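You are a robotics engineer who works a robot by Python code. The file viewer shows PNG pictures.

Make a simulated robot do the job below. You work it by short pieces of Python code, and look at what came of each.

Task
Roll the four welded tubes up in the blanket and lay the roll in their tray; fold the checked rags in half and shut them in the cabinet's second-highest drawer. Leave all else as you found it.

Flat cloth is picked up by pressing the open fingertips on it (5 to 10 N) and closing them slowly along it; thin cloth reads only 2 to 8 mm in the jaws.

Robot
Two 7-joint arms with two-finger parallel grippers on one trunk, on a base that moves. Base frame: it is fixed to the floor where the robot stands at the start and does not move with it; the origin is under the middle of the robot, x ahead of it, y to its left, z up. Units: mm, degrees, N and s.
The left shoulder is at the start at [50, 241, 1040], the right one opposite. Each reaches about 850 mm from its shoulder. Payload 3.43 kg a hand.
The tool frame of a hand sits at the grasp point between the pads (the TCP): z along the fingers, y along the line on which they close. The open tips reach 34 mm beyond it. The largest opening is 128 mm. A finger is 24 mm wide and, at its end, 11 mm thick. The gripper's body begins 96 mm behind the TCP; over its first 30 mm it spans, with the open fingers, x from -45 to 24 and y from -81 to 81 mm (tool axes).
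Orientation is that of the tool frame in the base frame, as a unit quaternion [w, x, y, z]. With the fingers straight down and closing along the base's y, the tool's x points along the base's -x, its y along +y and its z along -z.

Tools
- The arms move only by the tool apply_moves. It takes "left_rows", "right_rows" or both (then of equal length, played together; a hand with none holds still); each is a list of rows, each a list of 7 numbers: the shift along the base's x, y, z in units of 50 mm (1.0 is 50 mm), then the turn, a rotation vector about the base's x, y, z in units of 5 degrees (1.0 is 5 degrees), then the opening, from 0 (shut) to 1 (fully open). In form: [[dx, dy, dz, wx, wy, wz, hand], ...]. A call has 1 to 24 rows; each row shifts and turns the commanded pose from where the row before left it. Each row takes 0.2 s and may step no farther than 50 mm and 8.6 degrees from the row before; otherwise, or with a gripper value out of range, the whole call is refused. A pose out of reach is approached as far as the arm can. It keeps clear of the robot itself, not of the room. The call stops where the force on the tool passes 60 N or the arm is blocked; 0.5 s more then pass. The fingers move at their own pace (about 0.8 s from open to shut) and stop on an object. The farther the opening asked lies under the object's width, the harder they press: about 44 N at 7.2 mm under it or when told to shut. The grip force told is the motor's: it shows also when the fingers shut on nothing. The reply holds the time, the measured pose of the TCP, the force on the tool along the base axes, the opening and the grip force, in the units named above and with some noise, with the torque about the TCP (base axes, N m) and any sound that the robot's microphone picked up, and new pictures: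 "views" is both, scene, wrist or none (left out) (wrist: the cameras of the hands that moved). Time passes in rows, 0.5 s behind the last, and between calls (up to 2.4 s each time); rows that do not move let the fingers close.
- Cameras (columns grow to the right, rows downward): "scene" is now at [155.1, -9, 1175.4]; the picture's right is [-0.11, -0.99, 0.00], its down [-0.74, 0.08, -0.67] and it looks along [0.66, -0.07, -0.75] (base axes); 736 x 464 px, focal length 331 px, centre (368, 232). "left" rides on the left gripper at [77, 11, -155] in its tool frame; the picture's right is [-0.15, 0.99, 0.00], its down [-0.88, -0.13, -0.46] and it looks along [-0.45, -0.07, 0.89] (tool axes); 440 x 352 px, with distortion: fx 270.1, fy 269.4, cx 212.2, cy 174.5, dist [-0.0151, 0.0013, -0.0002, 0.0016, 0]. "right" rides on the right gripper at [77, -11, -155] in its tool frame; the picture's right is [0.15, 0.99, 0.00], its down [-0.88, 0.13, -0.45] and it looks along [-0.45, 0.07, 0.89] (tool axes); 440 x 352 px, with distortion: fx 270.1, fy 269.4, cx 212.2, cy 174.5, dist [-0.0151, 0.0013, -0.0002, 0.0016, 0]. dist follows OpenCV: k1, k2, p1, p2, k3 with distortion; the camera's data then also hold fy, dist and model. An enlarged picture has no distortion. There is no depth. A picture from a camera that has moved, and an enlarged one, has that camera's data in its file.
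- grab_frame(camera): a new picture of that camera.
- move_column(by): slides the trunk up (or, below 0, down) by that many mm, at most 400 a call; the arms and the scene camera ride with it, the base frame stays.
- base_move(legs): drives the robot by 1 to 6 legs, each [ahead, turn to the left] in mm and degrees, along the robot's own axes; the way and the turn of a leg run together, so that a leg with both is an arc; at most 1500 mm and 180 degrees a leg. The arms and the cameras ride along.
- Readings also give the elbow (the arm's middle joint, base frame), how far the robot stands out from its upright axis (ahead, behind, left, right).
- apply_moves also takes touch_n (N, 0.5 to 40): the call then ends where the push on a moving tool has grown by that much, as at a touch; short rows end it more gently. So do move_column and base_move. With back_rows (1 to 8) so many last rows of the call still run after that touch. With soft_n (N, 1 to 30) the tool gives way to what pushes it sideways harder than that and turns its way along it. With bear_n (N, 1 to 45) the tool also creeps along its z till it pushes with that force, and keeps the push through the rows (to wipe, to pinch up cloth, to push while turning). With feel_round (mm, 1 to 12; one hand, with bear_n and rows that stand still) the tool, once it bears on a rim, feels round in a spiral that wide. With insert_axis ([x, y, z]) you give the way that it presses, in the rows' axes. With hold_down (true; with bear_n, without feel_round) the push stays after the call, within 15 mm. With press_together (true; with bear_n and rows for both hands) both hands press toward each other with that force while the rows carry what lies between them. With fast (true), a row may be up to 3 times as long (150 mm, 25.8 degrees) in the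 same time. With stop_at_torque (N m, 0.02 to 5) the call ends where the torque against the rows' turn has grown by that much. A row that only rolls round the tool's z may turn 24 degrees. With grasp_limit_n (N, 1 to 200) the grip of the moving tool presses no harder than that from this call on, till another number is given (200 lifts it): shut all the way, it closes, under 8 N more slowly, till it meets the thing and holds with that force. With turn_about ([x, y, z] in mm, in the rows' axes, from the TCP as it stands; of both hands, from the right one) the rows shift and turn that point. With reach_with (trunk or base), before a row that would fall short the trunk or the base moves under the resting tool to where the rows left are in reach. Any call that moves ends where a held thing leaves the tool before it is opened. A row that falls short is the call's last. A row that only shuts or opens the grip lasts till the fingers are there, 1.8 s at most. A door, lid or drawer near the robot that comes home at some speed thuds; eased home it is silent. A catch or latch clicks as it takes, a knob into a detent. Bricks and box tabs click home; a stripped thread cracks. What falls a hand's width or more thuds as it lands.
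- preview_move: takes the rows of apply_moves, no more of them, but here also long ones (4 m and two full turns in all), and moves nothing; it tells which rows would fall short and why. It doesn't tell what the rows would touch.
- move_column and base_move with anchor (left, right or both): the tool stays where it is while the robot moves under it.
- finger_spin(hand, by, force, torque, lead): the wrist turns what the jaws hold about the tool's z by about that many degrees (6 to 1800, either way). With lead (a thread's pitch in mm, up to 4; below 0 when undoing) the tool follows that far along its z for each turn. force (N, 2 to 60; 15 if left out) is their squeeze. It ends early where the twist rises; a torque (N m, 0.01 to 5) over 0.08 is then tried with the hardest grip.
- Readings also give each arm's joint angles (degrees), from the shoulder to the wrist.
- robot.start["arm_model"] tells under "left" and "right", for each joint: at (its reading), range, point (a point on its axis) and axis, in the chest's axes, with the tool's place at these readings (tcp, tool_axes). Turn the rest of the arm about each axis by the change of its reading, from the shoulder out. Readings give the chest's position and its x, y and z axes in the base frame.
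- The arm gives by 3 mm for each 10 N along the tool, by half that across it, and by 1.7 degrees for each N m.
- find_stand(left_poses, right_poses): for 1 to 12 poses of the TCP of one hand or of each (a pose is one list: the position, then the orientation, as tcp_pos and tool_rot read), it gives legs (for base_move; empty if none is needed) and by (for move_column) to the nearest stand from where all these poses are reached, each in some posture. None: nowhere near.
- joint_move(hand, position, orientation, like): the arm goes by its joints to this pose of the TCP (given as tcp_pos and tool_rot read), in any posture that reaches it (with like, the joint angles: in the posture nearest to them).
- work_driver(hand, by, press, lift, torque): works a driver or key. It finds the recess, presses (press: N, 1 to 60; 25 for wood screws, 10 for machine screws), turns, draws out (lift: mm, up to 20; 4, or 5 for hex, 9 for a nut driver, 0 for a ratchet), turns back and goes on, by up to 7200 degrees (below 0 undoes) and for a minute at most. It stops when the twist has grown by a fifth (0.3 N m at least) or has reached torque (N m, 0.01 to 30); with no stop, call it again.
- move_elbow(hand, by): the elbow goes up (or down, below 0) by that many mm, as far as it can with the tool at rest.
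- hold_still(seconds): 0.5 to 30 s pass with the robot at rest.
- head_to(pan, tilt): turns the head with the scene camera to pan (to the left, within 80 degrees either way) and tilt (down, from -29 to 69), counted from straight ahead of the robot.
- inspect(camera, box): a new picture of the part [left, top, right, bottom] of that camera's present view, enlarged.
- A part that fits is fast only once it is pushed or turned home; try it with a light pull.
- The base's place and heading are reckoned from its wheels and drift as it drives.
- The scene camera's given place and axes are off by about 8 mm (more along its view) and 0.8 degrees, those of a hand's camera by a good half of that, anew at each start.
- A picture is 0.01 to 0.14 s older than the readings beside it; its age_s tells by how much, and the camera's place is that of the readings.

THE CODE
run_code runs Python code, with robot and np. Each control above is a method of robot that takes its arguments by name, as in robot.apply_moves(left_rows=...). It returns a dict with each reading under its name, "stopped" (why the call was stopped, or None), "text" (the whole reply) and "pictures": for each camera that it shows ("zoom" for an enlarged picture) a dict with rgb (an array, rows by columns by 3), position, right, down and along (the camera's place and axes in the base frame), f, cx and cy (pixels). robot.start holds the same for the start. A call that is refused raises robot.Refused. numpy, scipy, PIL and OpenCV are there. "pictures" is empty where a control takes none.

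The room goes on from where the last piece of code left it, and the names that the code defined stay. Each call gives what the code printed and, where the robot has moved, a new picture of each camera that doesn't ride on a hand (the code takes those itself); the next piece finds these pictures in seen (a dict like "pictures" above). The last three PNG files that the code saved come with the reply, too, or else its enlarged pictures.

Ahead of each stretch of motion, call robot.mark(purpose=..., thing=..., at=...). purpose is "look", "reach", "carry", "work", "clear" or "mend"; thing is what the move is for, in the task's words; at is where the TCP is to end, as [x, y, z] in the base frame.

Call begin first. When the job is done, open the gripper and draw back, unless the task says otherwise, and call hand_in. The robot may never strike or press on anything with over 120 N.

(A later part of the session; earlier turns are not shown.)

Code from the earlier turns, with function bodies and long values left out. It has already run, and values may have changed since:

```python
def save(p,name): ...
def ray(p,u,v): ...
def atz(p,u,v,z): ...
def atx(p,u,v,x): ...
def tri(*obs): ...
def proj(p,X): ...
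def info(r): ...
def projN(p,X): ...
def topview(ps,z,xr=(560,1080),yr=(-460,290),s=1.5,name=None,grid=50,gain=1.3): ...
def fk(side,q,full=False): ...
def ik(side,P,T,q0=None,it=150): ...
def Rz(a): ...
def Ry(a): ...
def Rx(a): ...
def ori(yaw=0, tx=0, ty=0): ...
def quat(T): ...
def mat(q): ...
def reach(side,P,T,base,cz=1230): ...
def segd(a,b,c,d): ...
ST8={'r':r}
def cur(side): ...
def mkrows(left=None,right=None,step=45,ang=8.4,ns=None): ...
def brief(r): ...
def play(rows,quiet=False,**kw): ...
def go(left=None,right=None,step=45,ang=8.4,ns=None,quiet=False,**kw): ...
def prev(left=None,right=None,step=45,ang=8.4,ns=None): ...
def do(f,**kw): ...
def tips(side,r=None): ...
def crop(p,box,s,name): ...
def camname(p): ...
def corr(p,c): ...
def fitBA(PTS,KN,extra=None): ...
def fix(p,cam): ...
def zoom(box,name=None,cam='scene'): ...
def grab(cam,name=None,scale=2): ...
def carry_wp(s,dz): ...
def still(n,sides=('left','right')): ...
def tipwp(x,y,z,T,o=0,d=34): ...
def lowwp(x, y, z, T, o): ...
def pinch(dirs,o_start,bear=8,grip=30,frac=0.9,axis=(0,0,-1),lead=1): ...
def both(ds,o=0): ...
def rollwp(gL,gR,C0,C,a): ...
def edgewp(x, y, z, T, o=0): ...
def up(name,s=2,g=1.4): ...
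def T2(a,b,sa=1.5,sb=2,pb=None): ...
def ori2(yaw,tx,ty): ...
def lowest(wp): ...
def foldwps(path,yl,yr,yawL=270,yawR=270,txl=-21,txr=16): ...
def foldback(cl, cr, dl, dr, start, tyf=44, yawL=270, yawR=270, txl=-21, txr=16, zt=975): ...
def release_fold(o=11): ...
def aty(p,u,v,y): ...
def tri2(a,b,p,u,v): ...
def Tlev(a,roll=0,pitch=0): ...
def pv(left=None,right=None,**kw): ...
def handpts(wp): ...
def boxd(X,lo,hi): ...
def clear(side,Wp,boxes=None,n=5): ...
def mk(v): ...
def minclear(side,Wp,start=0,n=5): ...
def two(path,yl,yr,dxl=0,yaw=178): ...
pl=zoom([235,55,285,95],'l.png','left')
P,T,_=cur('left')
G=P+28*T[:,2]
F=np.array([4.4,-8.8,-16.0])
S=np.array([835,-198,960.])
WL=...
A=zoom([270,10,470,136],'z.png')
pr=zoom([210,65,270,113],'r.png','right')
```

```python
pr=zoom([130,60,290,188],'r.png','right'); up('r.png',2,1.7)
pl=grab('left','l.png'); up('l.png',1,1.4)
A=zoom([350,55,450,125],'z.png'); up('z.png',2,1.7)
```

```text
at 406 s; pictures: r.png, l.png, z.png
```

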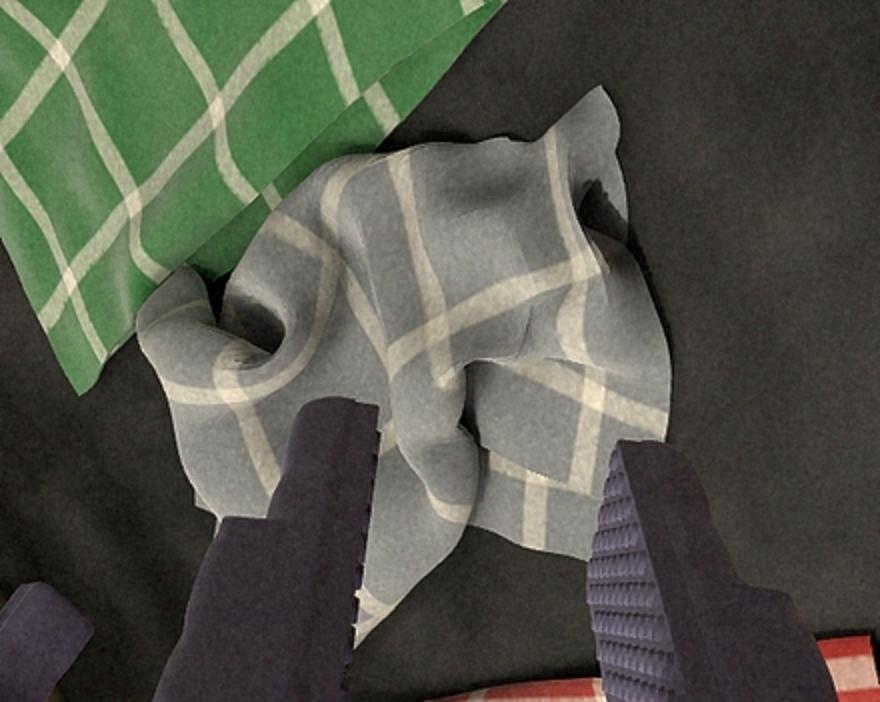

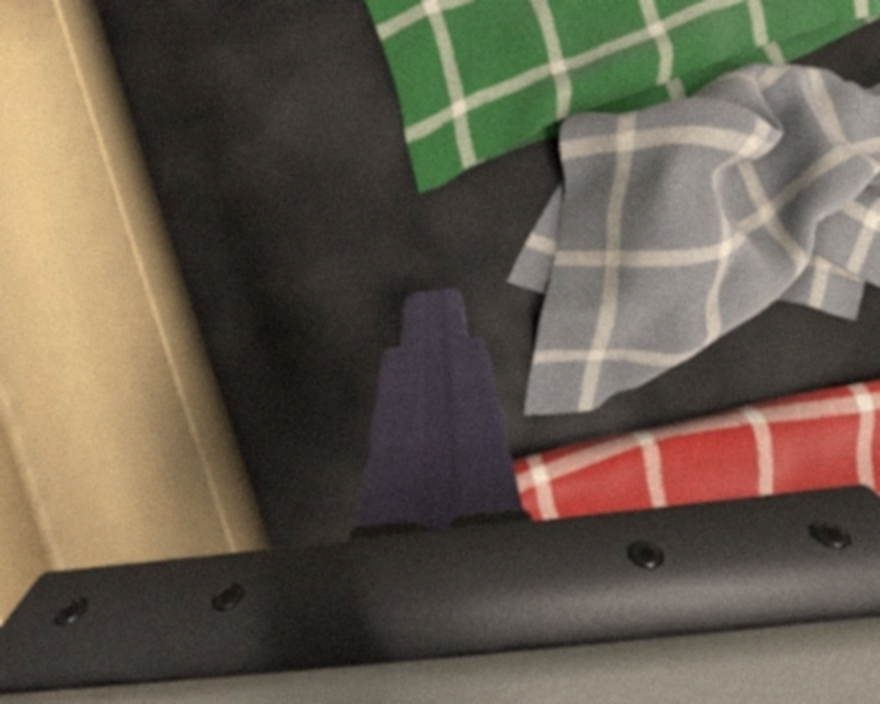

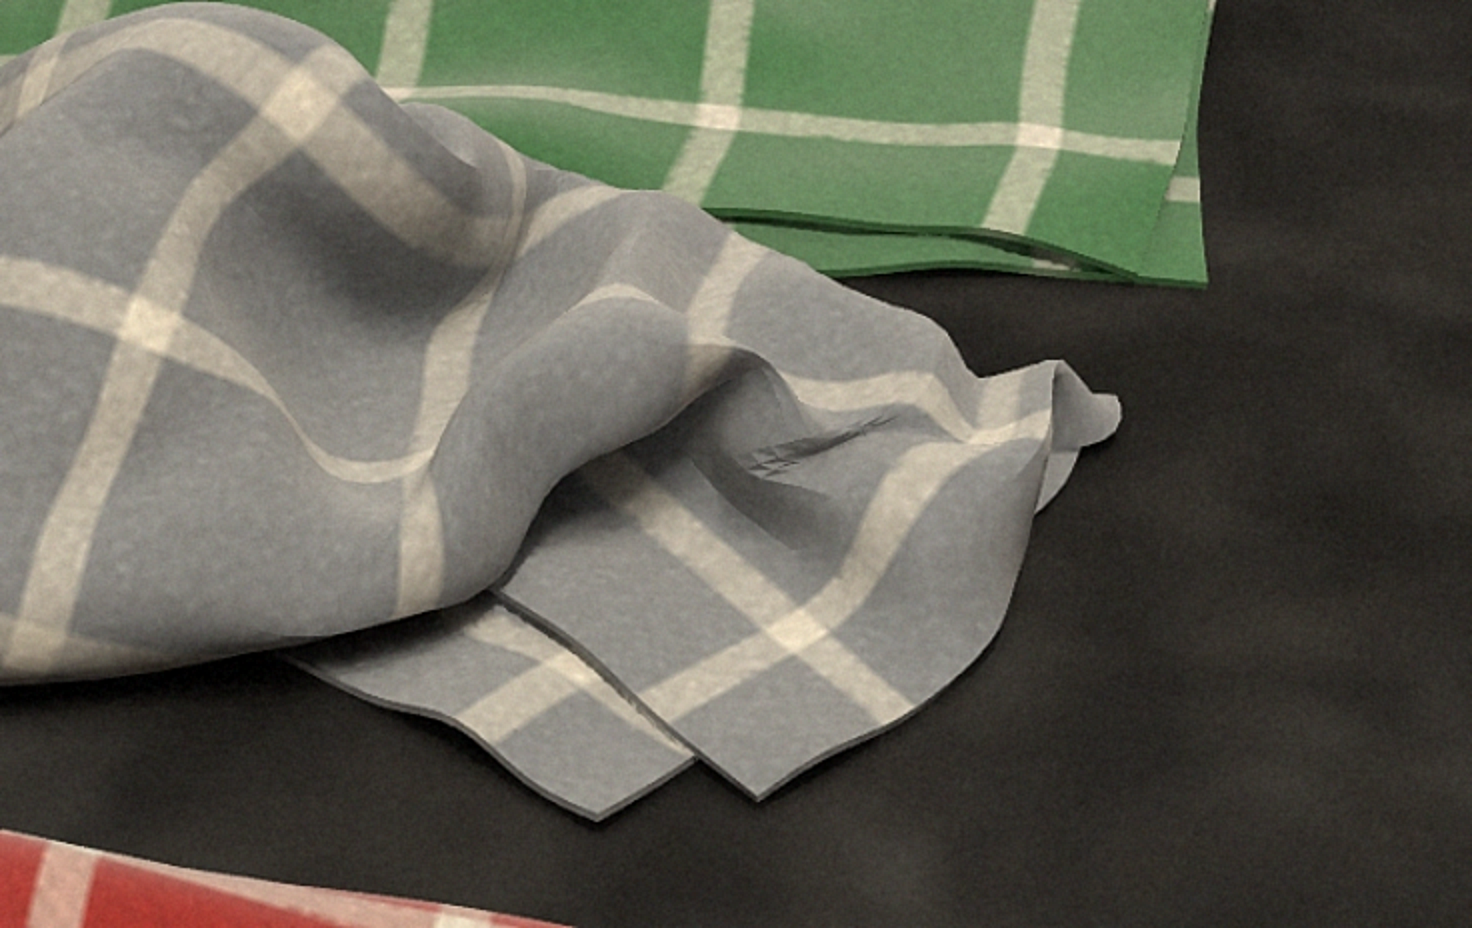

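```python
for n,a,b in [('tip',(1117,397),(602,87)),('crest',(1056,362),(575,215)),('crest2',(1056,362),(585,235)),('h2 end',(1050,418),(603,262)),('h2xs5',(975,440),(578,275)),('h1 end',(905,715),(668,420)),('h1xs5',(800,632),(593,395)),('foot',(1078,445),(595,182))]:
    print(n,tri((A,a[0]/2,a[1]/2),(pr,b[0]/2,b[1]/2)))
for n,q in dict(TR=(757,798),BR=(597,820)).items(): print(n,np.round(atz(A,q[0]/2,q[1]/2,960)))
for n,q in dict(TL=(525,413),BL=(508,282),FL=(565,120)).items(): print(n,np.round(atz(pl,q[0]/2,q[1]/2,961)))
```

```text
tip (array([ 843.324, -218.808,  959.286]), [0.9, 0.9])
crest (array([ 821.32 , -208.708,  977.688]), [0.0, 0.0])
crest2 (array([ 816.691, -209.142,  979.92 ]), [1.0, 1.0])
h2 end (array([ 809.494, -208.658,  976.96 ]), [0.4, 0.4])
h2xs5 (array([ 809.872, -198.703,  973.058]), [0.2, 0.2])
h1 end (array([ 769.607, -192.806,  959.529]), [0.5, 0.5])
h1xs5 (array([ 783.23 , -177.57 ,  961.071]), [0.8, 0.8])
foot (array([ 825.043, -211.805,  965.316]), [2.7, 2.7])
TR [ 749. -175.  960.]
BR [ 742. -154.  960.]
TL [751.   7. 961.]
BL [811.  -5. 961.]
FL [872. -55. 961.]
at 406 s; pictures: none, as the robot has not moved
```

```python
TA=ori2(90,12,16)
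WR=[tipwp(800,-222,1030,ori2(100,20,18),32),tipwp(814,-206,992,TA,30),tipwp(817,-202,970,TA,30)]
PL,TL,_=cur('left')
WL=[(PL+[-15,10,20],TL,10),(PL+[-25,18,32],TL,20),(PL+[-25,18,32],TL,20)]
print(lowest(WR[-1]),pv(WL,WR,step=[30,20,10]))
robot.mark(purpose="mend",thing="checked rags",at=[float(x) for x in WR[-1][0]])
r=go(WL[:2],WR[:2],step=[30,20])
pr=zoom([150,90,310,218],'r.png','right'); up('r.png',2,1.7)
A=zoom([370,45,470,115],'z.png'); up('z.png',2,1.7)
```

```text
(960.6, 1065.1) every row is in reach
t=408.8 stop=None
 L P=[765.2, 57.1, 1063.0] z=[ 0.42 -0.16 -0.89] x=[ 0.89 -0.14  0.44] F=[0.4, 0.4, -1.2] open=20.1 grip=0.0 q=[95, 36, -91, 71, -92, 66, 23]
 R P=[805.2, -212.9, 1027.7] z=[ 0.27  0.2  -0.94] x=[ 0.06 -0.98 -0.19] F=[-1.1, -0.3, -0.4] open=29.1 grip=0.1 q=[89, 5, -82, 38, 84, -74, -56]
 base [116.8, -183.9, 2.8] chest z 1232
 >> left joints allow a turn about the tool's z of: [190.0, -150.0]
 >> right joints allow a turn about the tool's z of: [230.0, -110.0]
 >> stops so far: 2, the hardest at 62 N
at 409 s; pictures: scene, r.png, z.png
```

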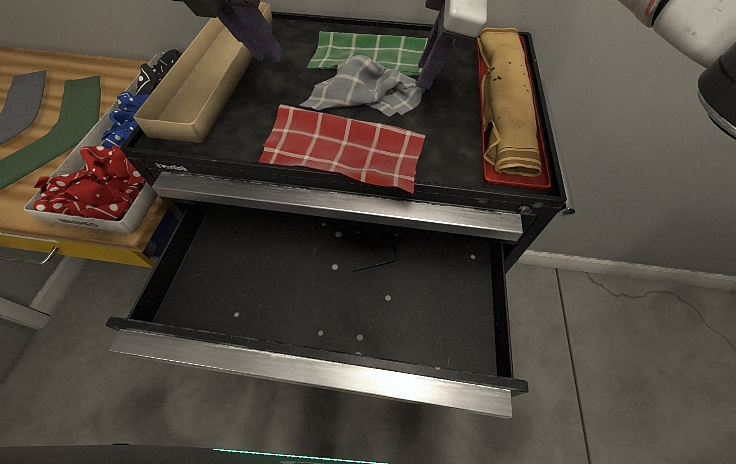

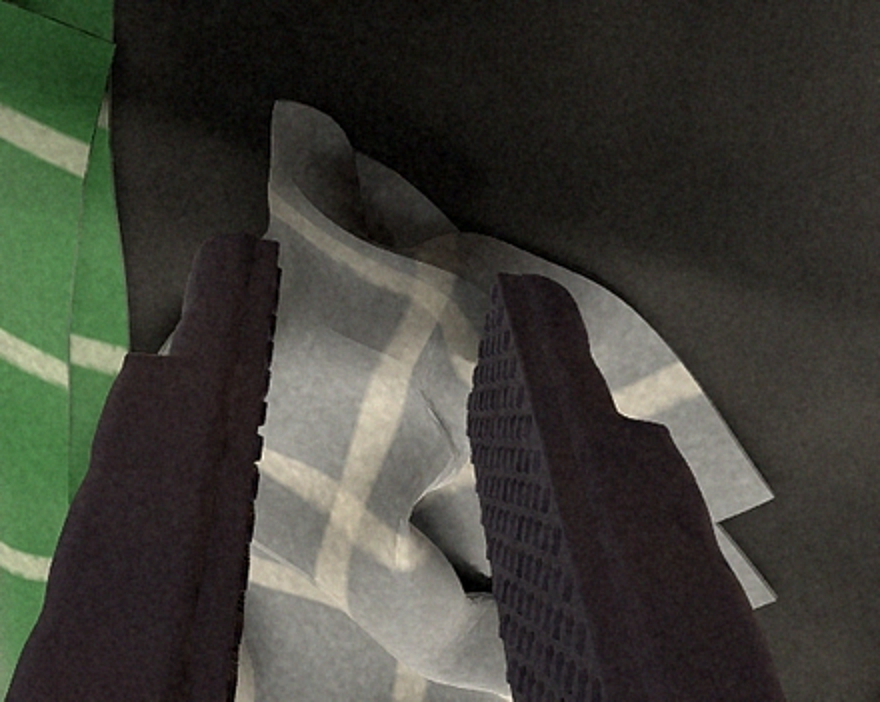

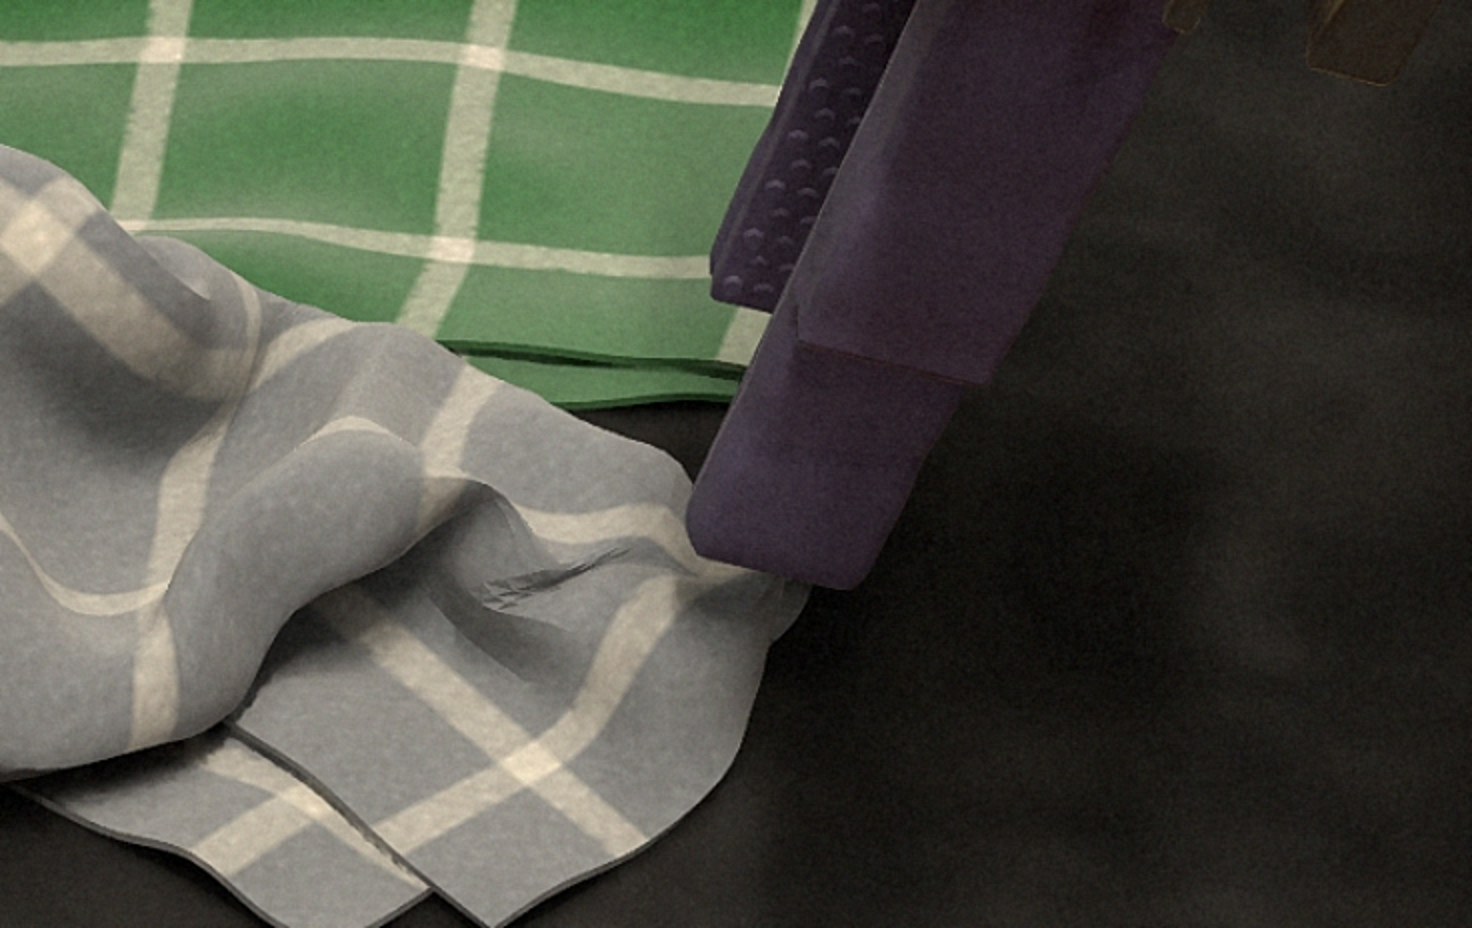

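```python
w=tipwp(813,-202,973,TA,34); print(lowest(w))
r=go(None,[w,(w[0]+[0,0,-2],TA,0)],step=10,ns=[0,5],grasp_limit_n=30)
P,T,o=cur('right')
r=go(None,[(P+[0,0,45],T,0)],step=5,touch_n=12)
pr=zoom([150,60,310,188],'r.png','right'); up('r.png',2,1.7)
A=zoom([370,45,470,115],'z.png'); up('z.png',2,1.7)
```

```text
(963.1, 1068.1)
t=412.6 stop=None
 L P=[765.0, 57.1, 1063.0] z=[ 0.42 -0.16 -0.89] x=[ 0.89 -0.14  0.44] F=[0.4, 0.2, -1.1] open=20.1 grip=0.0 q=[95, 36, -91, 71, -92, 66, 23]
 R P=[803.6, -209.3, 1004.4] z=[ 0.27  0.21 -0.94] x=[ 0.06 -0.98 -0.2 ] F=[-2.2, 0.1, 3.3] open=1.9 grip=43.6 q=[86, 6, -82, 39, 82, -72, -56]
 base [116.8, -183.9, 2.8] chest z 1232
 >> right joints allow a turn about the tool's z of: [230.0, -110.0]
 >> stops so far: 2, the hardest at 62 N
t=414.7 stop=stopped in row 8 (right hand): the force on the tool changed by as much as was asked; the commanded pose now lies on the row's line, as far along as the tool got
 L P=[766.0, 57.1, 1062.4] z=[ 0.42 -0.16 -0.89] x=[ 0.89 -0.14  0.44] F=[-0.3, 0.8, -0.2] open=20.1 grip=0.1 q=[95, 36, -91, 71, -92, 66, 23]
 R P=[805.1, -209.5, 1029.1] z=[ 0.27  0.21 -0.94] x=[ 0.06 -0.98 -0.2 ] F=[2.9, 0.4, -5.4] open=1.9 grip=27.1 q=[89, 6, -83, 39, 85, -73, -55]
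 base [116.8, -183.9, 2.8] chest z 1232
 >> right joints allow a turn about the tool's z of: [230.0, -110.0]
 >> stops so far: 2, the hardest at 62 N
 >> stopped in row 8 (right hand): the force on the tool changed by as much as was asked; the commanded pose now lies on the row's line, as far along as the tool got
at 415 s; pictures: scene, r.png, z.png
```

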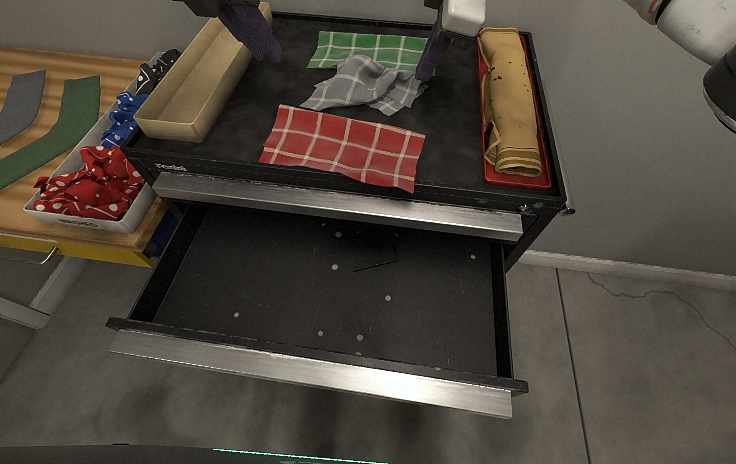

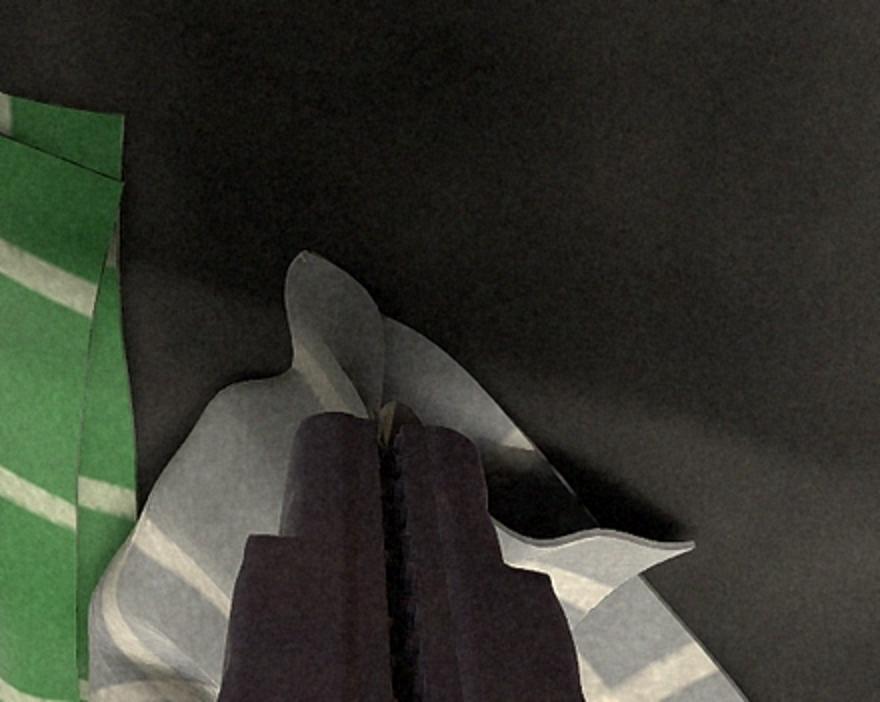

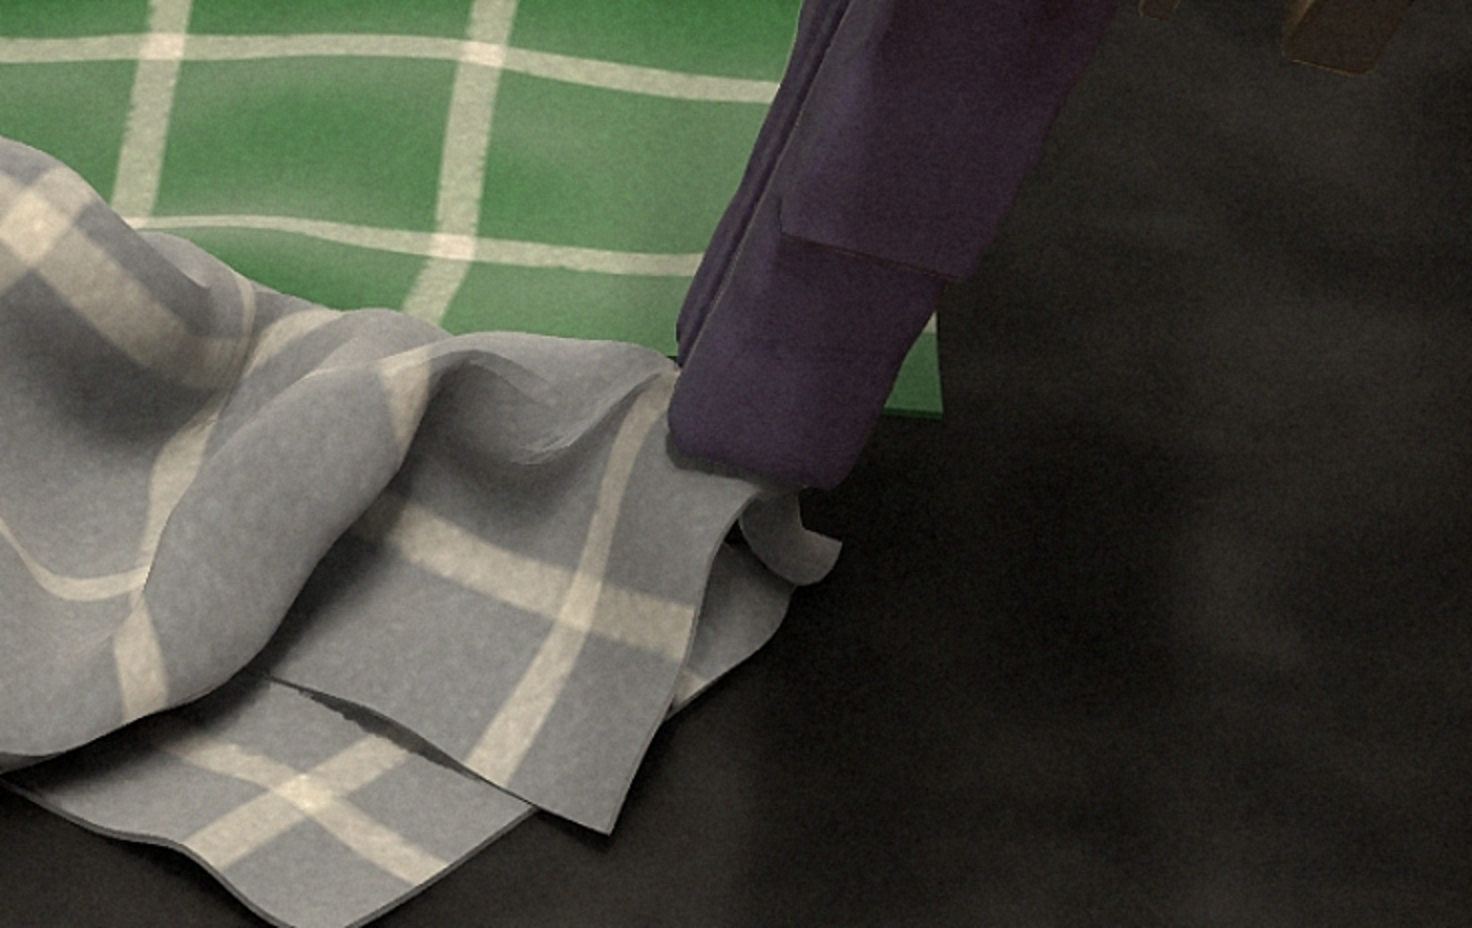

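```python
P,T,o=cur('right')
w1=tipwp(812,-222,973,T,0)
r=go(None,[w1],step=15,quiet=True)
P,T,o=cur('right')
r=go(None,[(P+[-30,-45,0],T,0)],step=5,touch_n=25)
pr=zoom([150,80,310,208],'r.png','right'); up('r.png',2,1.7)
A=zoom([370,45,470,115],'z.png'); up('z.png',2,1.7)
```

```text
t=417.9 stop=stopped in row 8 (right hand): the held thing left the tool; the commanded pose is now the measured one
 L P=[765.1, 57.1, 1062.8] z=[ 0.42 -0.16 -0.89] x=[ 0.89 -0.14  0.44] F=[-0.3, 1.7, -0.4] open=20.1 grip=0.0 q=[95, 36, -91, 71, -92, 66, 23]
 R P=[781.1, -258.1, 1008.9] z=[ 0.27  0.21 -0.94] x=[ 0.06 -0.98 -0.2 ] F=[-0.3, 0.6, 0.3] open=0.0 grip=34.2 q=[86, 19, -83, 57, 83, -73, -50]
 base [116.8, -183.9, 2.8] chest z 1232
 >> right joints allow a turn about the tool's z of: [220.0, -120.0]
 >> stops so far: 2, the hardest at 62 N
 >> stopped in row 8 (right hand): the held thing left the tool; the commanded pose is now the measured one
at 418 s; pictures: scene, r.png, z.png
```

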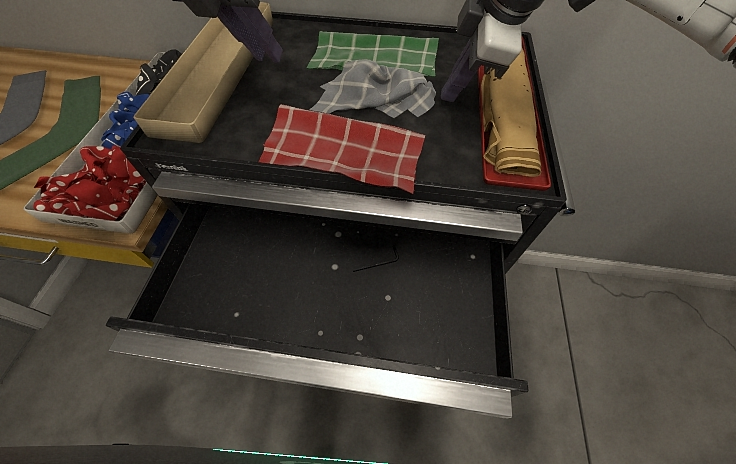

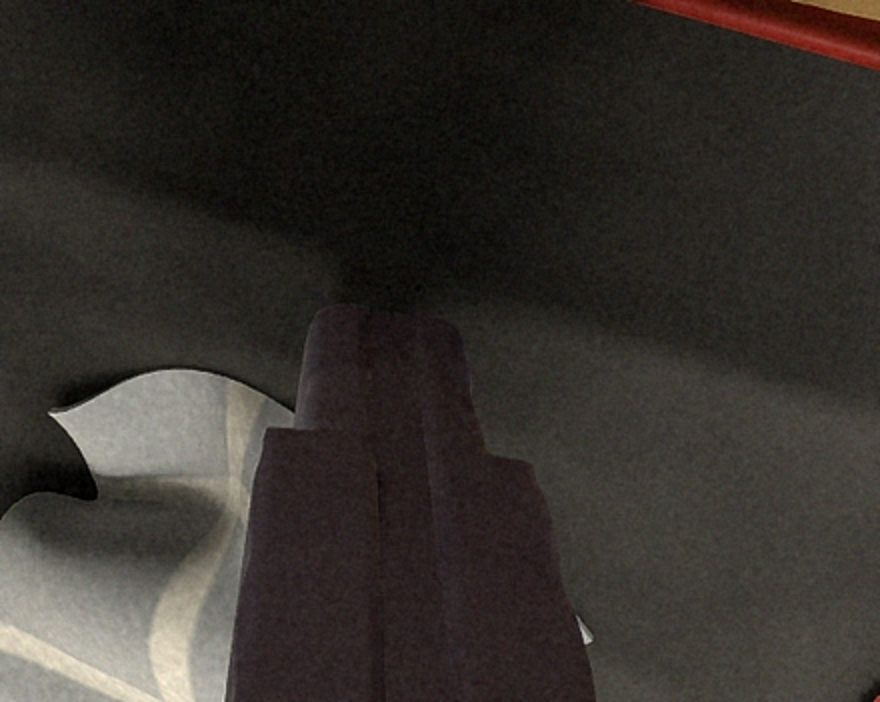

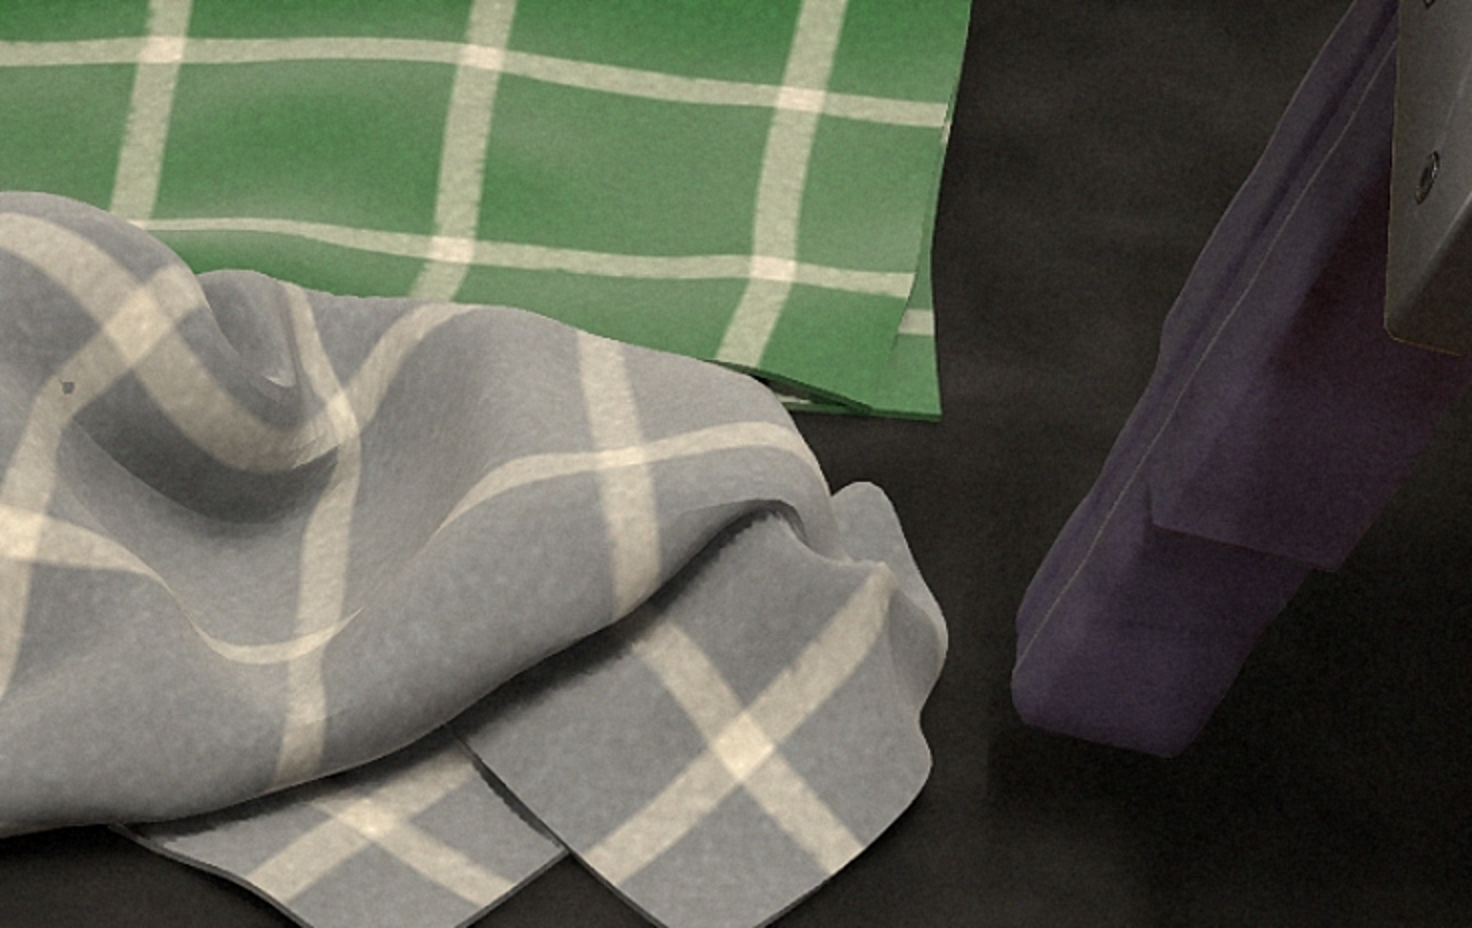

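```python
for q in [(50,412),(96,492)]: print(q,np.round(atz(pr,q[0]/2,q[1]/2,960),1))
pr=zoom([120,130,220,210],'r.png','right'); up('r.png',2,1.9)
pl=grab('left','l.png'); up('l.png',1,1.4)
```

```text
(50, 412) [ 849.4 -214.   960. ]
(96, 492) [ 840.1 -199.7  960. ]
at 418 s; pictures: r.png, l.png
```

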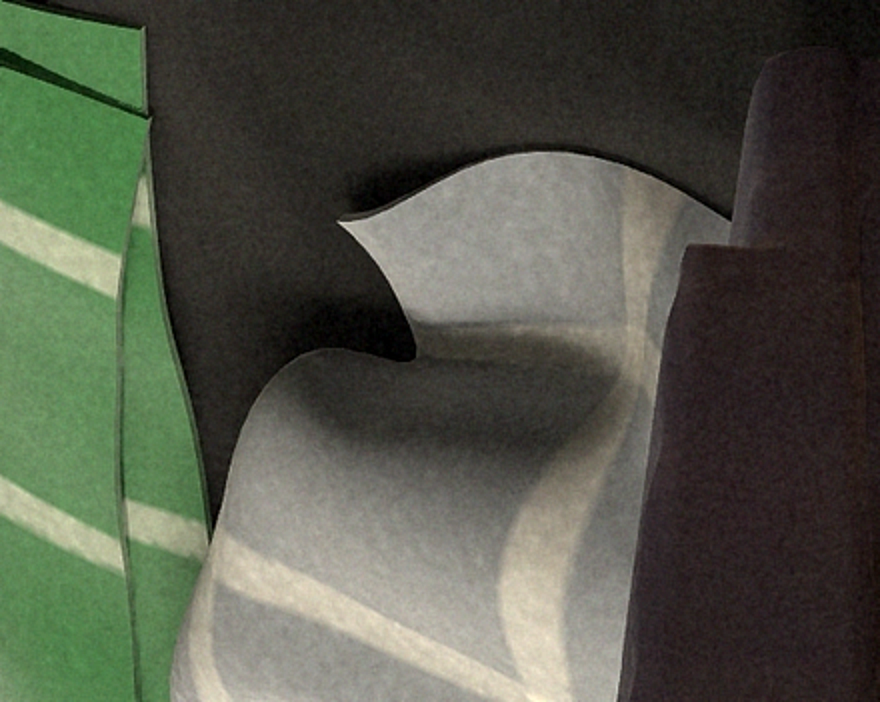

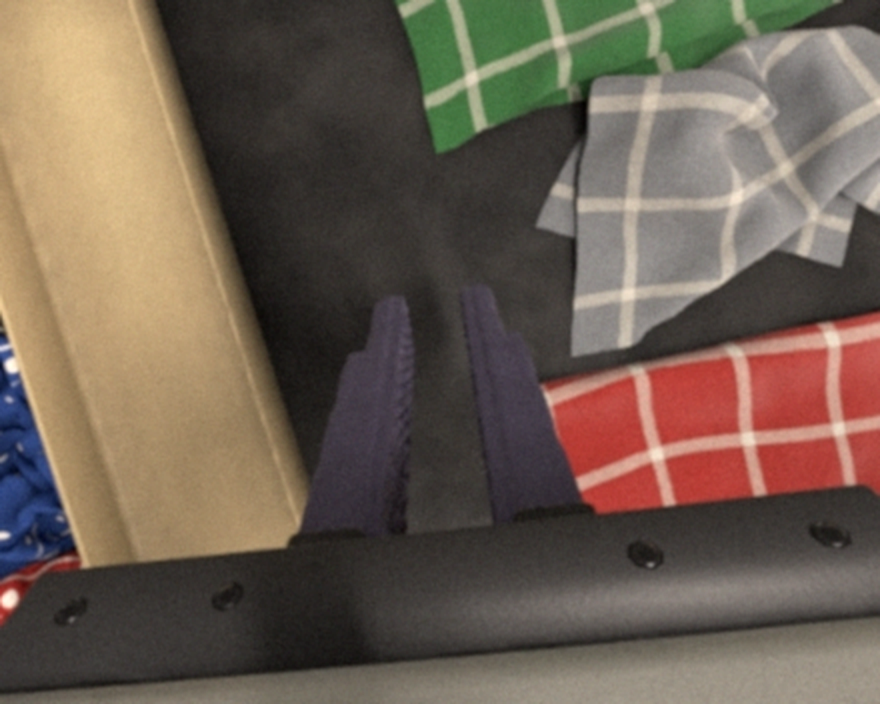

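```python
A=zoom([300,40,450,135],'z.png'); up('z.png',2,1.6)
pl=zoom([260,0,440,180],'l.png','left'); up('l.png',2,1.5)
pr=grab('right','r.png'); up('r.png',1,1.6)
```

```text
at 418 s; pictures: z.png, l.png, r.png
```

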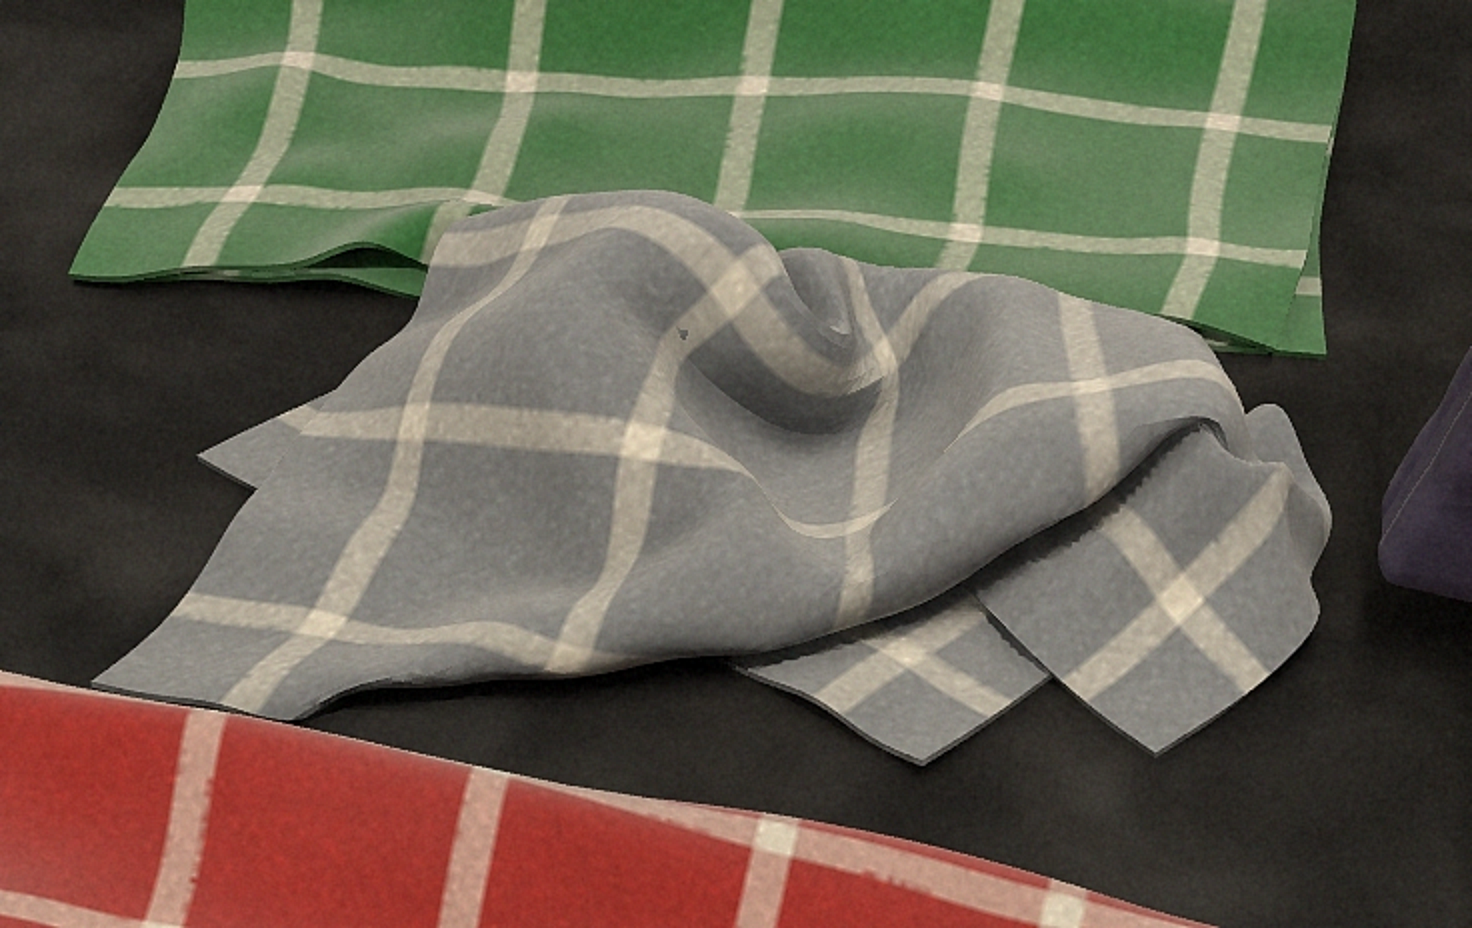

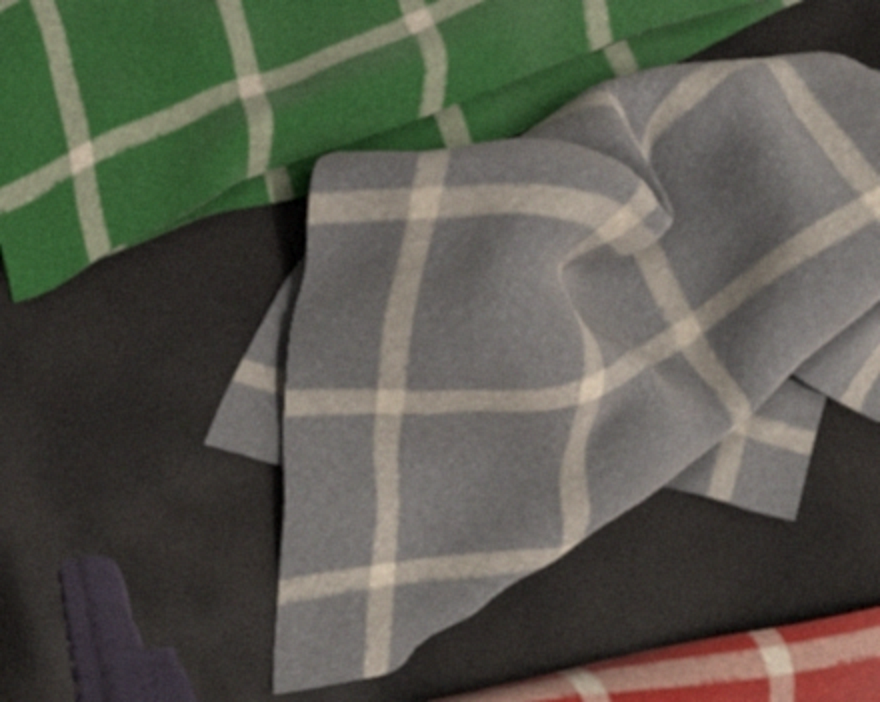

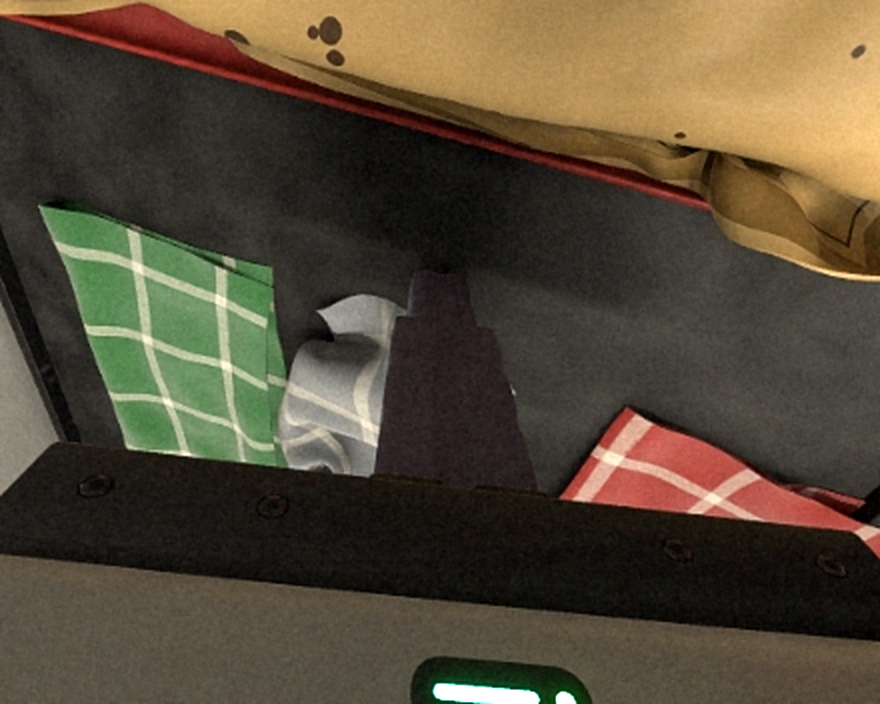

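```python
for n,a,b in [('h3s1',(540,232),(428,202)),('h3s2',(738,285),(622,220)),('h3edge',(435,252),(310,208)),('h2s1',(412,422),(390,402)),('h2s2',(642,440),(590,385)),('h2s3',(865,522),(688,332)),('h2s4',(1087,385),(872,205)),('h1s1',(322,627),(382,575)),('h3s3',(885,358),(648,140)),('h2edge',(300,420),(285,405)),('TL',(92,683),(273,692)),('BL',(198,457),(205,445))]:
    print(n,tri((A,a[0]/2,a[1]/2),(pl,b[0]/2,b[1]/2)))
```

```text
h3s1 (array([844.307, -79.868, 987.923]), [0.0, 0.0])
h3s2 (array([ 823.52 , -119.402,  993.707]), [0.0, 0.0])
h3edge (array([856.145, -57.577, 975.094]), [0.3, 0.3])
h2s1 (array([802.939, -61.503, 974.659]), [0.2, 0.2])
h2s2 (array([ 789.58 , -105.932,  984.042]), [0.2, 0.2])
h2s3 (array([ 795.405, -146.537,  967.13 ]), [0.2, 0.2])
h2s4 (array([ 808.398, -183.712,  988.896]), [0.7, 0.7])
h1s1 (array([761.123, -50.878, 960.64 ]), [0.4, 0.4])
h3s3 (array([ 844.518, -147.573,  970.186]), [2.3, 2.3])
h2edge (array([812.072, -38.304, 966.948]), [0.0, 0.0])
TL (array([740.957, -12.629, 960.215]), [0.4, 0.4])
BL (array([810.409, -17.697, 958.19 ]), [0.4, 0.4])
at 418 s; pictures: none, as the robot has not moved
```

```python
TLg=ori2(172,0,27)
WL=[tipwp(800,-20,1035,ori2(172,-5,26),45),lowwp(818,-104,1010,TLg,62),lowwp(819,-107,970,TLg,62)]
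WR=[tipwp(785,-272,1010,ori2(90,22,17),20),tipwp(790,-275,1040,ori2(90,36,18),50),tipwp(790,-275,1040,ori2(90,36,18),50)]
t=pv(WL,WR,step=[40,35,14]); print(t); clear('right',WR); assert 'every' in t
robot.mark(purpose="mend",thing="checked rags",at=[float(x) for x in WL[-1][0]])
r=go(WL,WR,step=[40,35,14])
P,T,o=cur('left'); print(lowest((P,T,o)))
pl=grab('left','l.png'); up('l.png',1,1.5)
A=zoom([300,30,450,125],'z.png'); up('z.png',2,1.6)
```

```text
every row is in reach
[ 785. -272. 1010.] {'cab': (8, 107), 'tray': (18, 57)}
[ 790. -275. 1040.] {'cab': (35, 126), 'tray': (18, 75)}
[ 790. -275. 1040.] {'cab': (53, 128), 'tray': (25, 82)}
t=420.7 stop=None
 L P=[813.4, -108.3, 1005.9] z=[ 0.46  0.   -0.89] x=[ 0.88 -0.14  0.45] F=[-0.8, 0.8, 2.7] open=61.5 grip=0.1 q=[91, 1, -97, 43, -102, 65, 35]
 R P=[781.1, -294.1, 1066.2] z=[ 0.25  0.59 -0.77] x=[ 0.18 -0.81 -0.56] F=[-2.7, 0.8, -0.4] open=50.0 grip=0.0 q=[80, 32, -67, 60, 99, -69, -69]
 base [116.8, -183.9, 2.8] chest z 1232
 >> left joints allow a turn about the tool's z of: [200.0, -140.0]
 >> right joints allow a turn about the tool's z of: [240.0, -100.0]
 >> stops so far: 2, the hardest at 62 N
(968.0, 1056.2)
at 421 s; pictures: scene, l.png, z.png
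```

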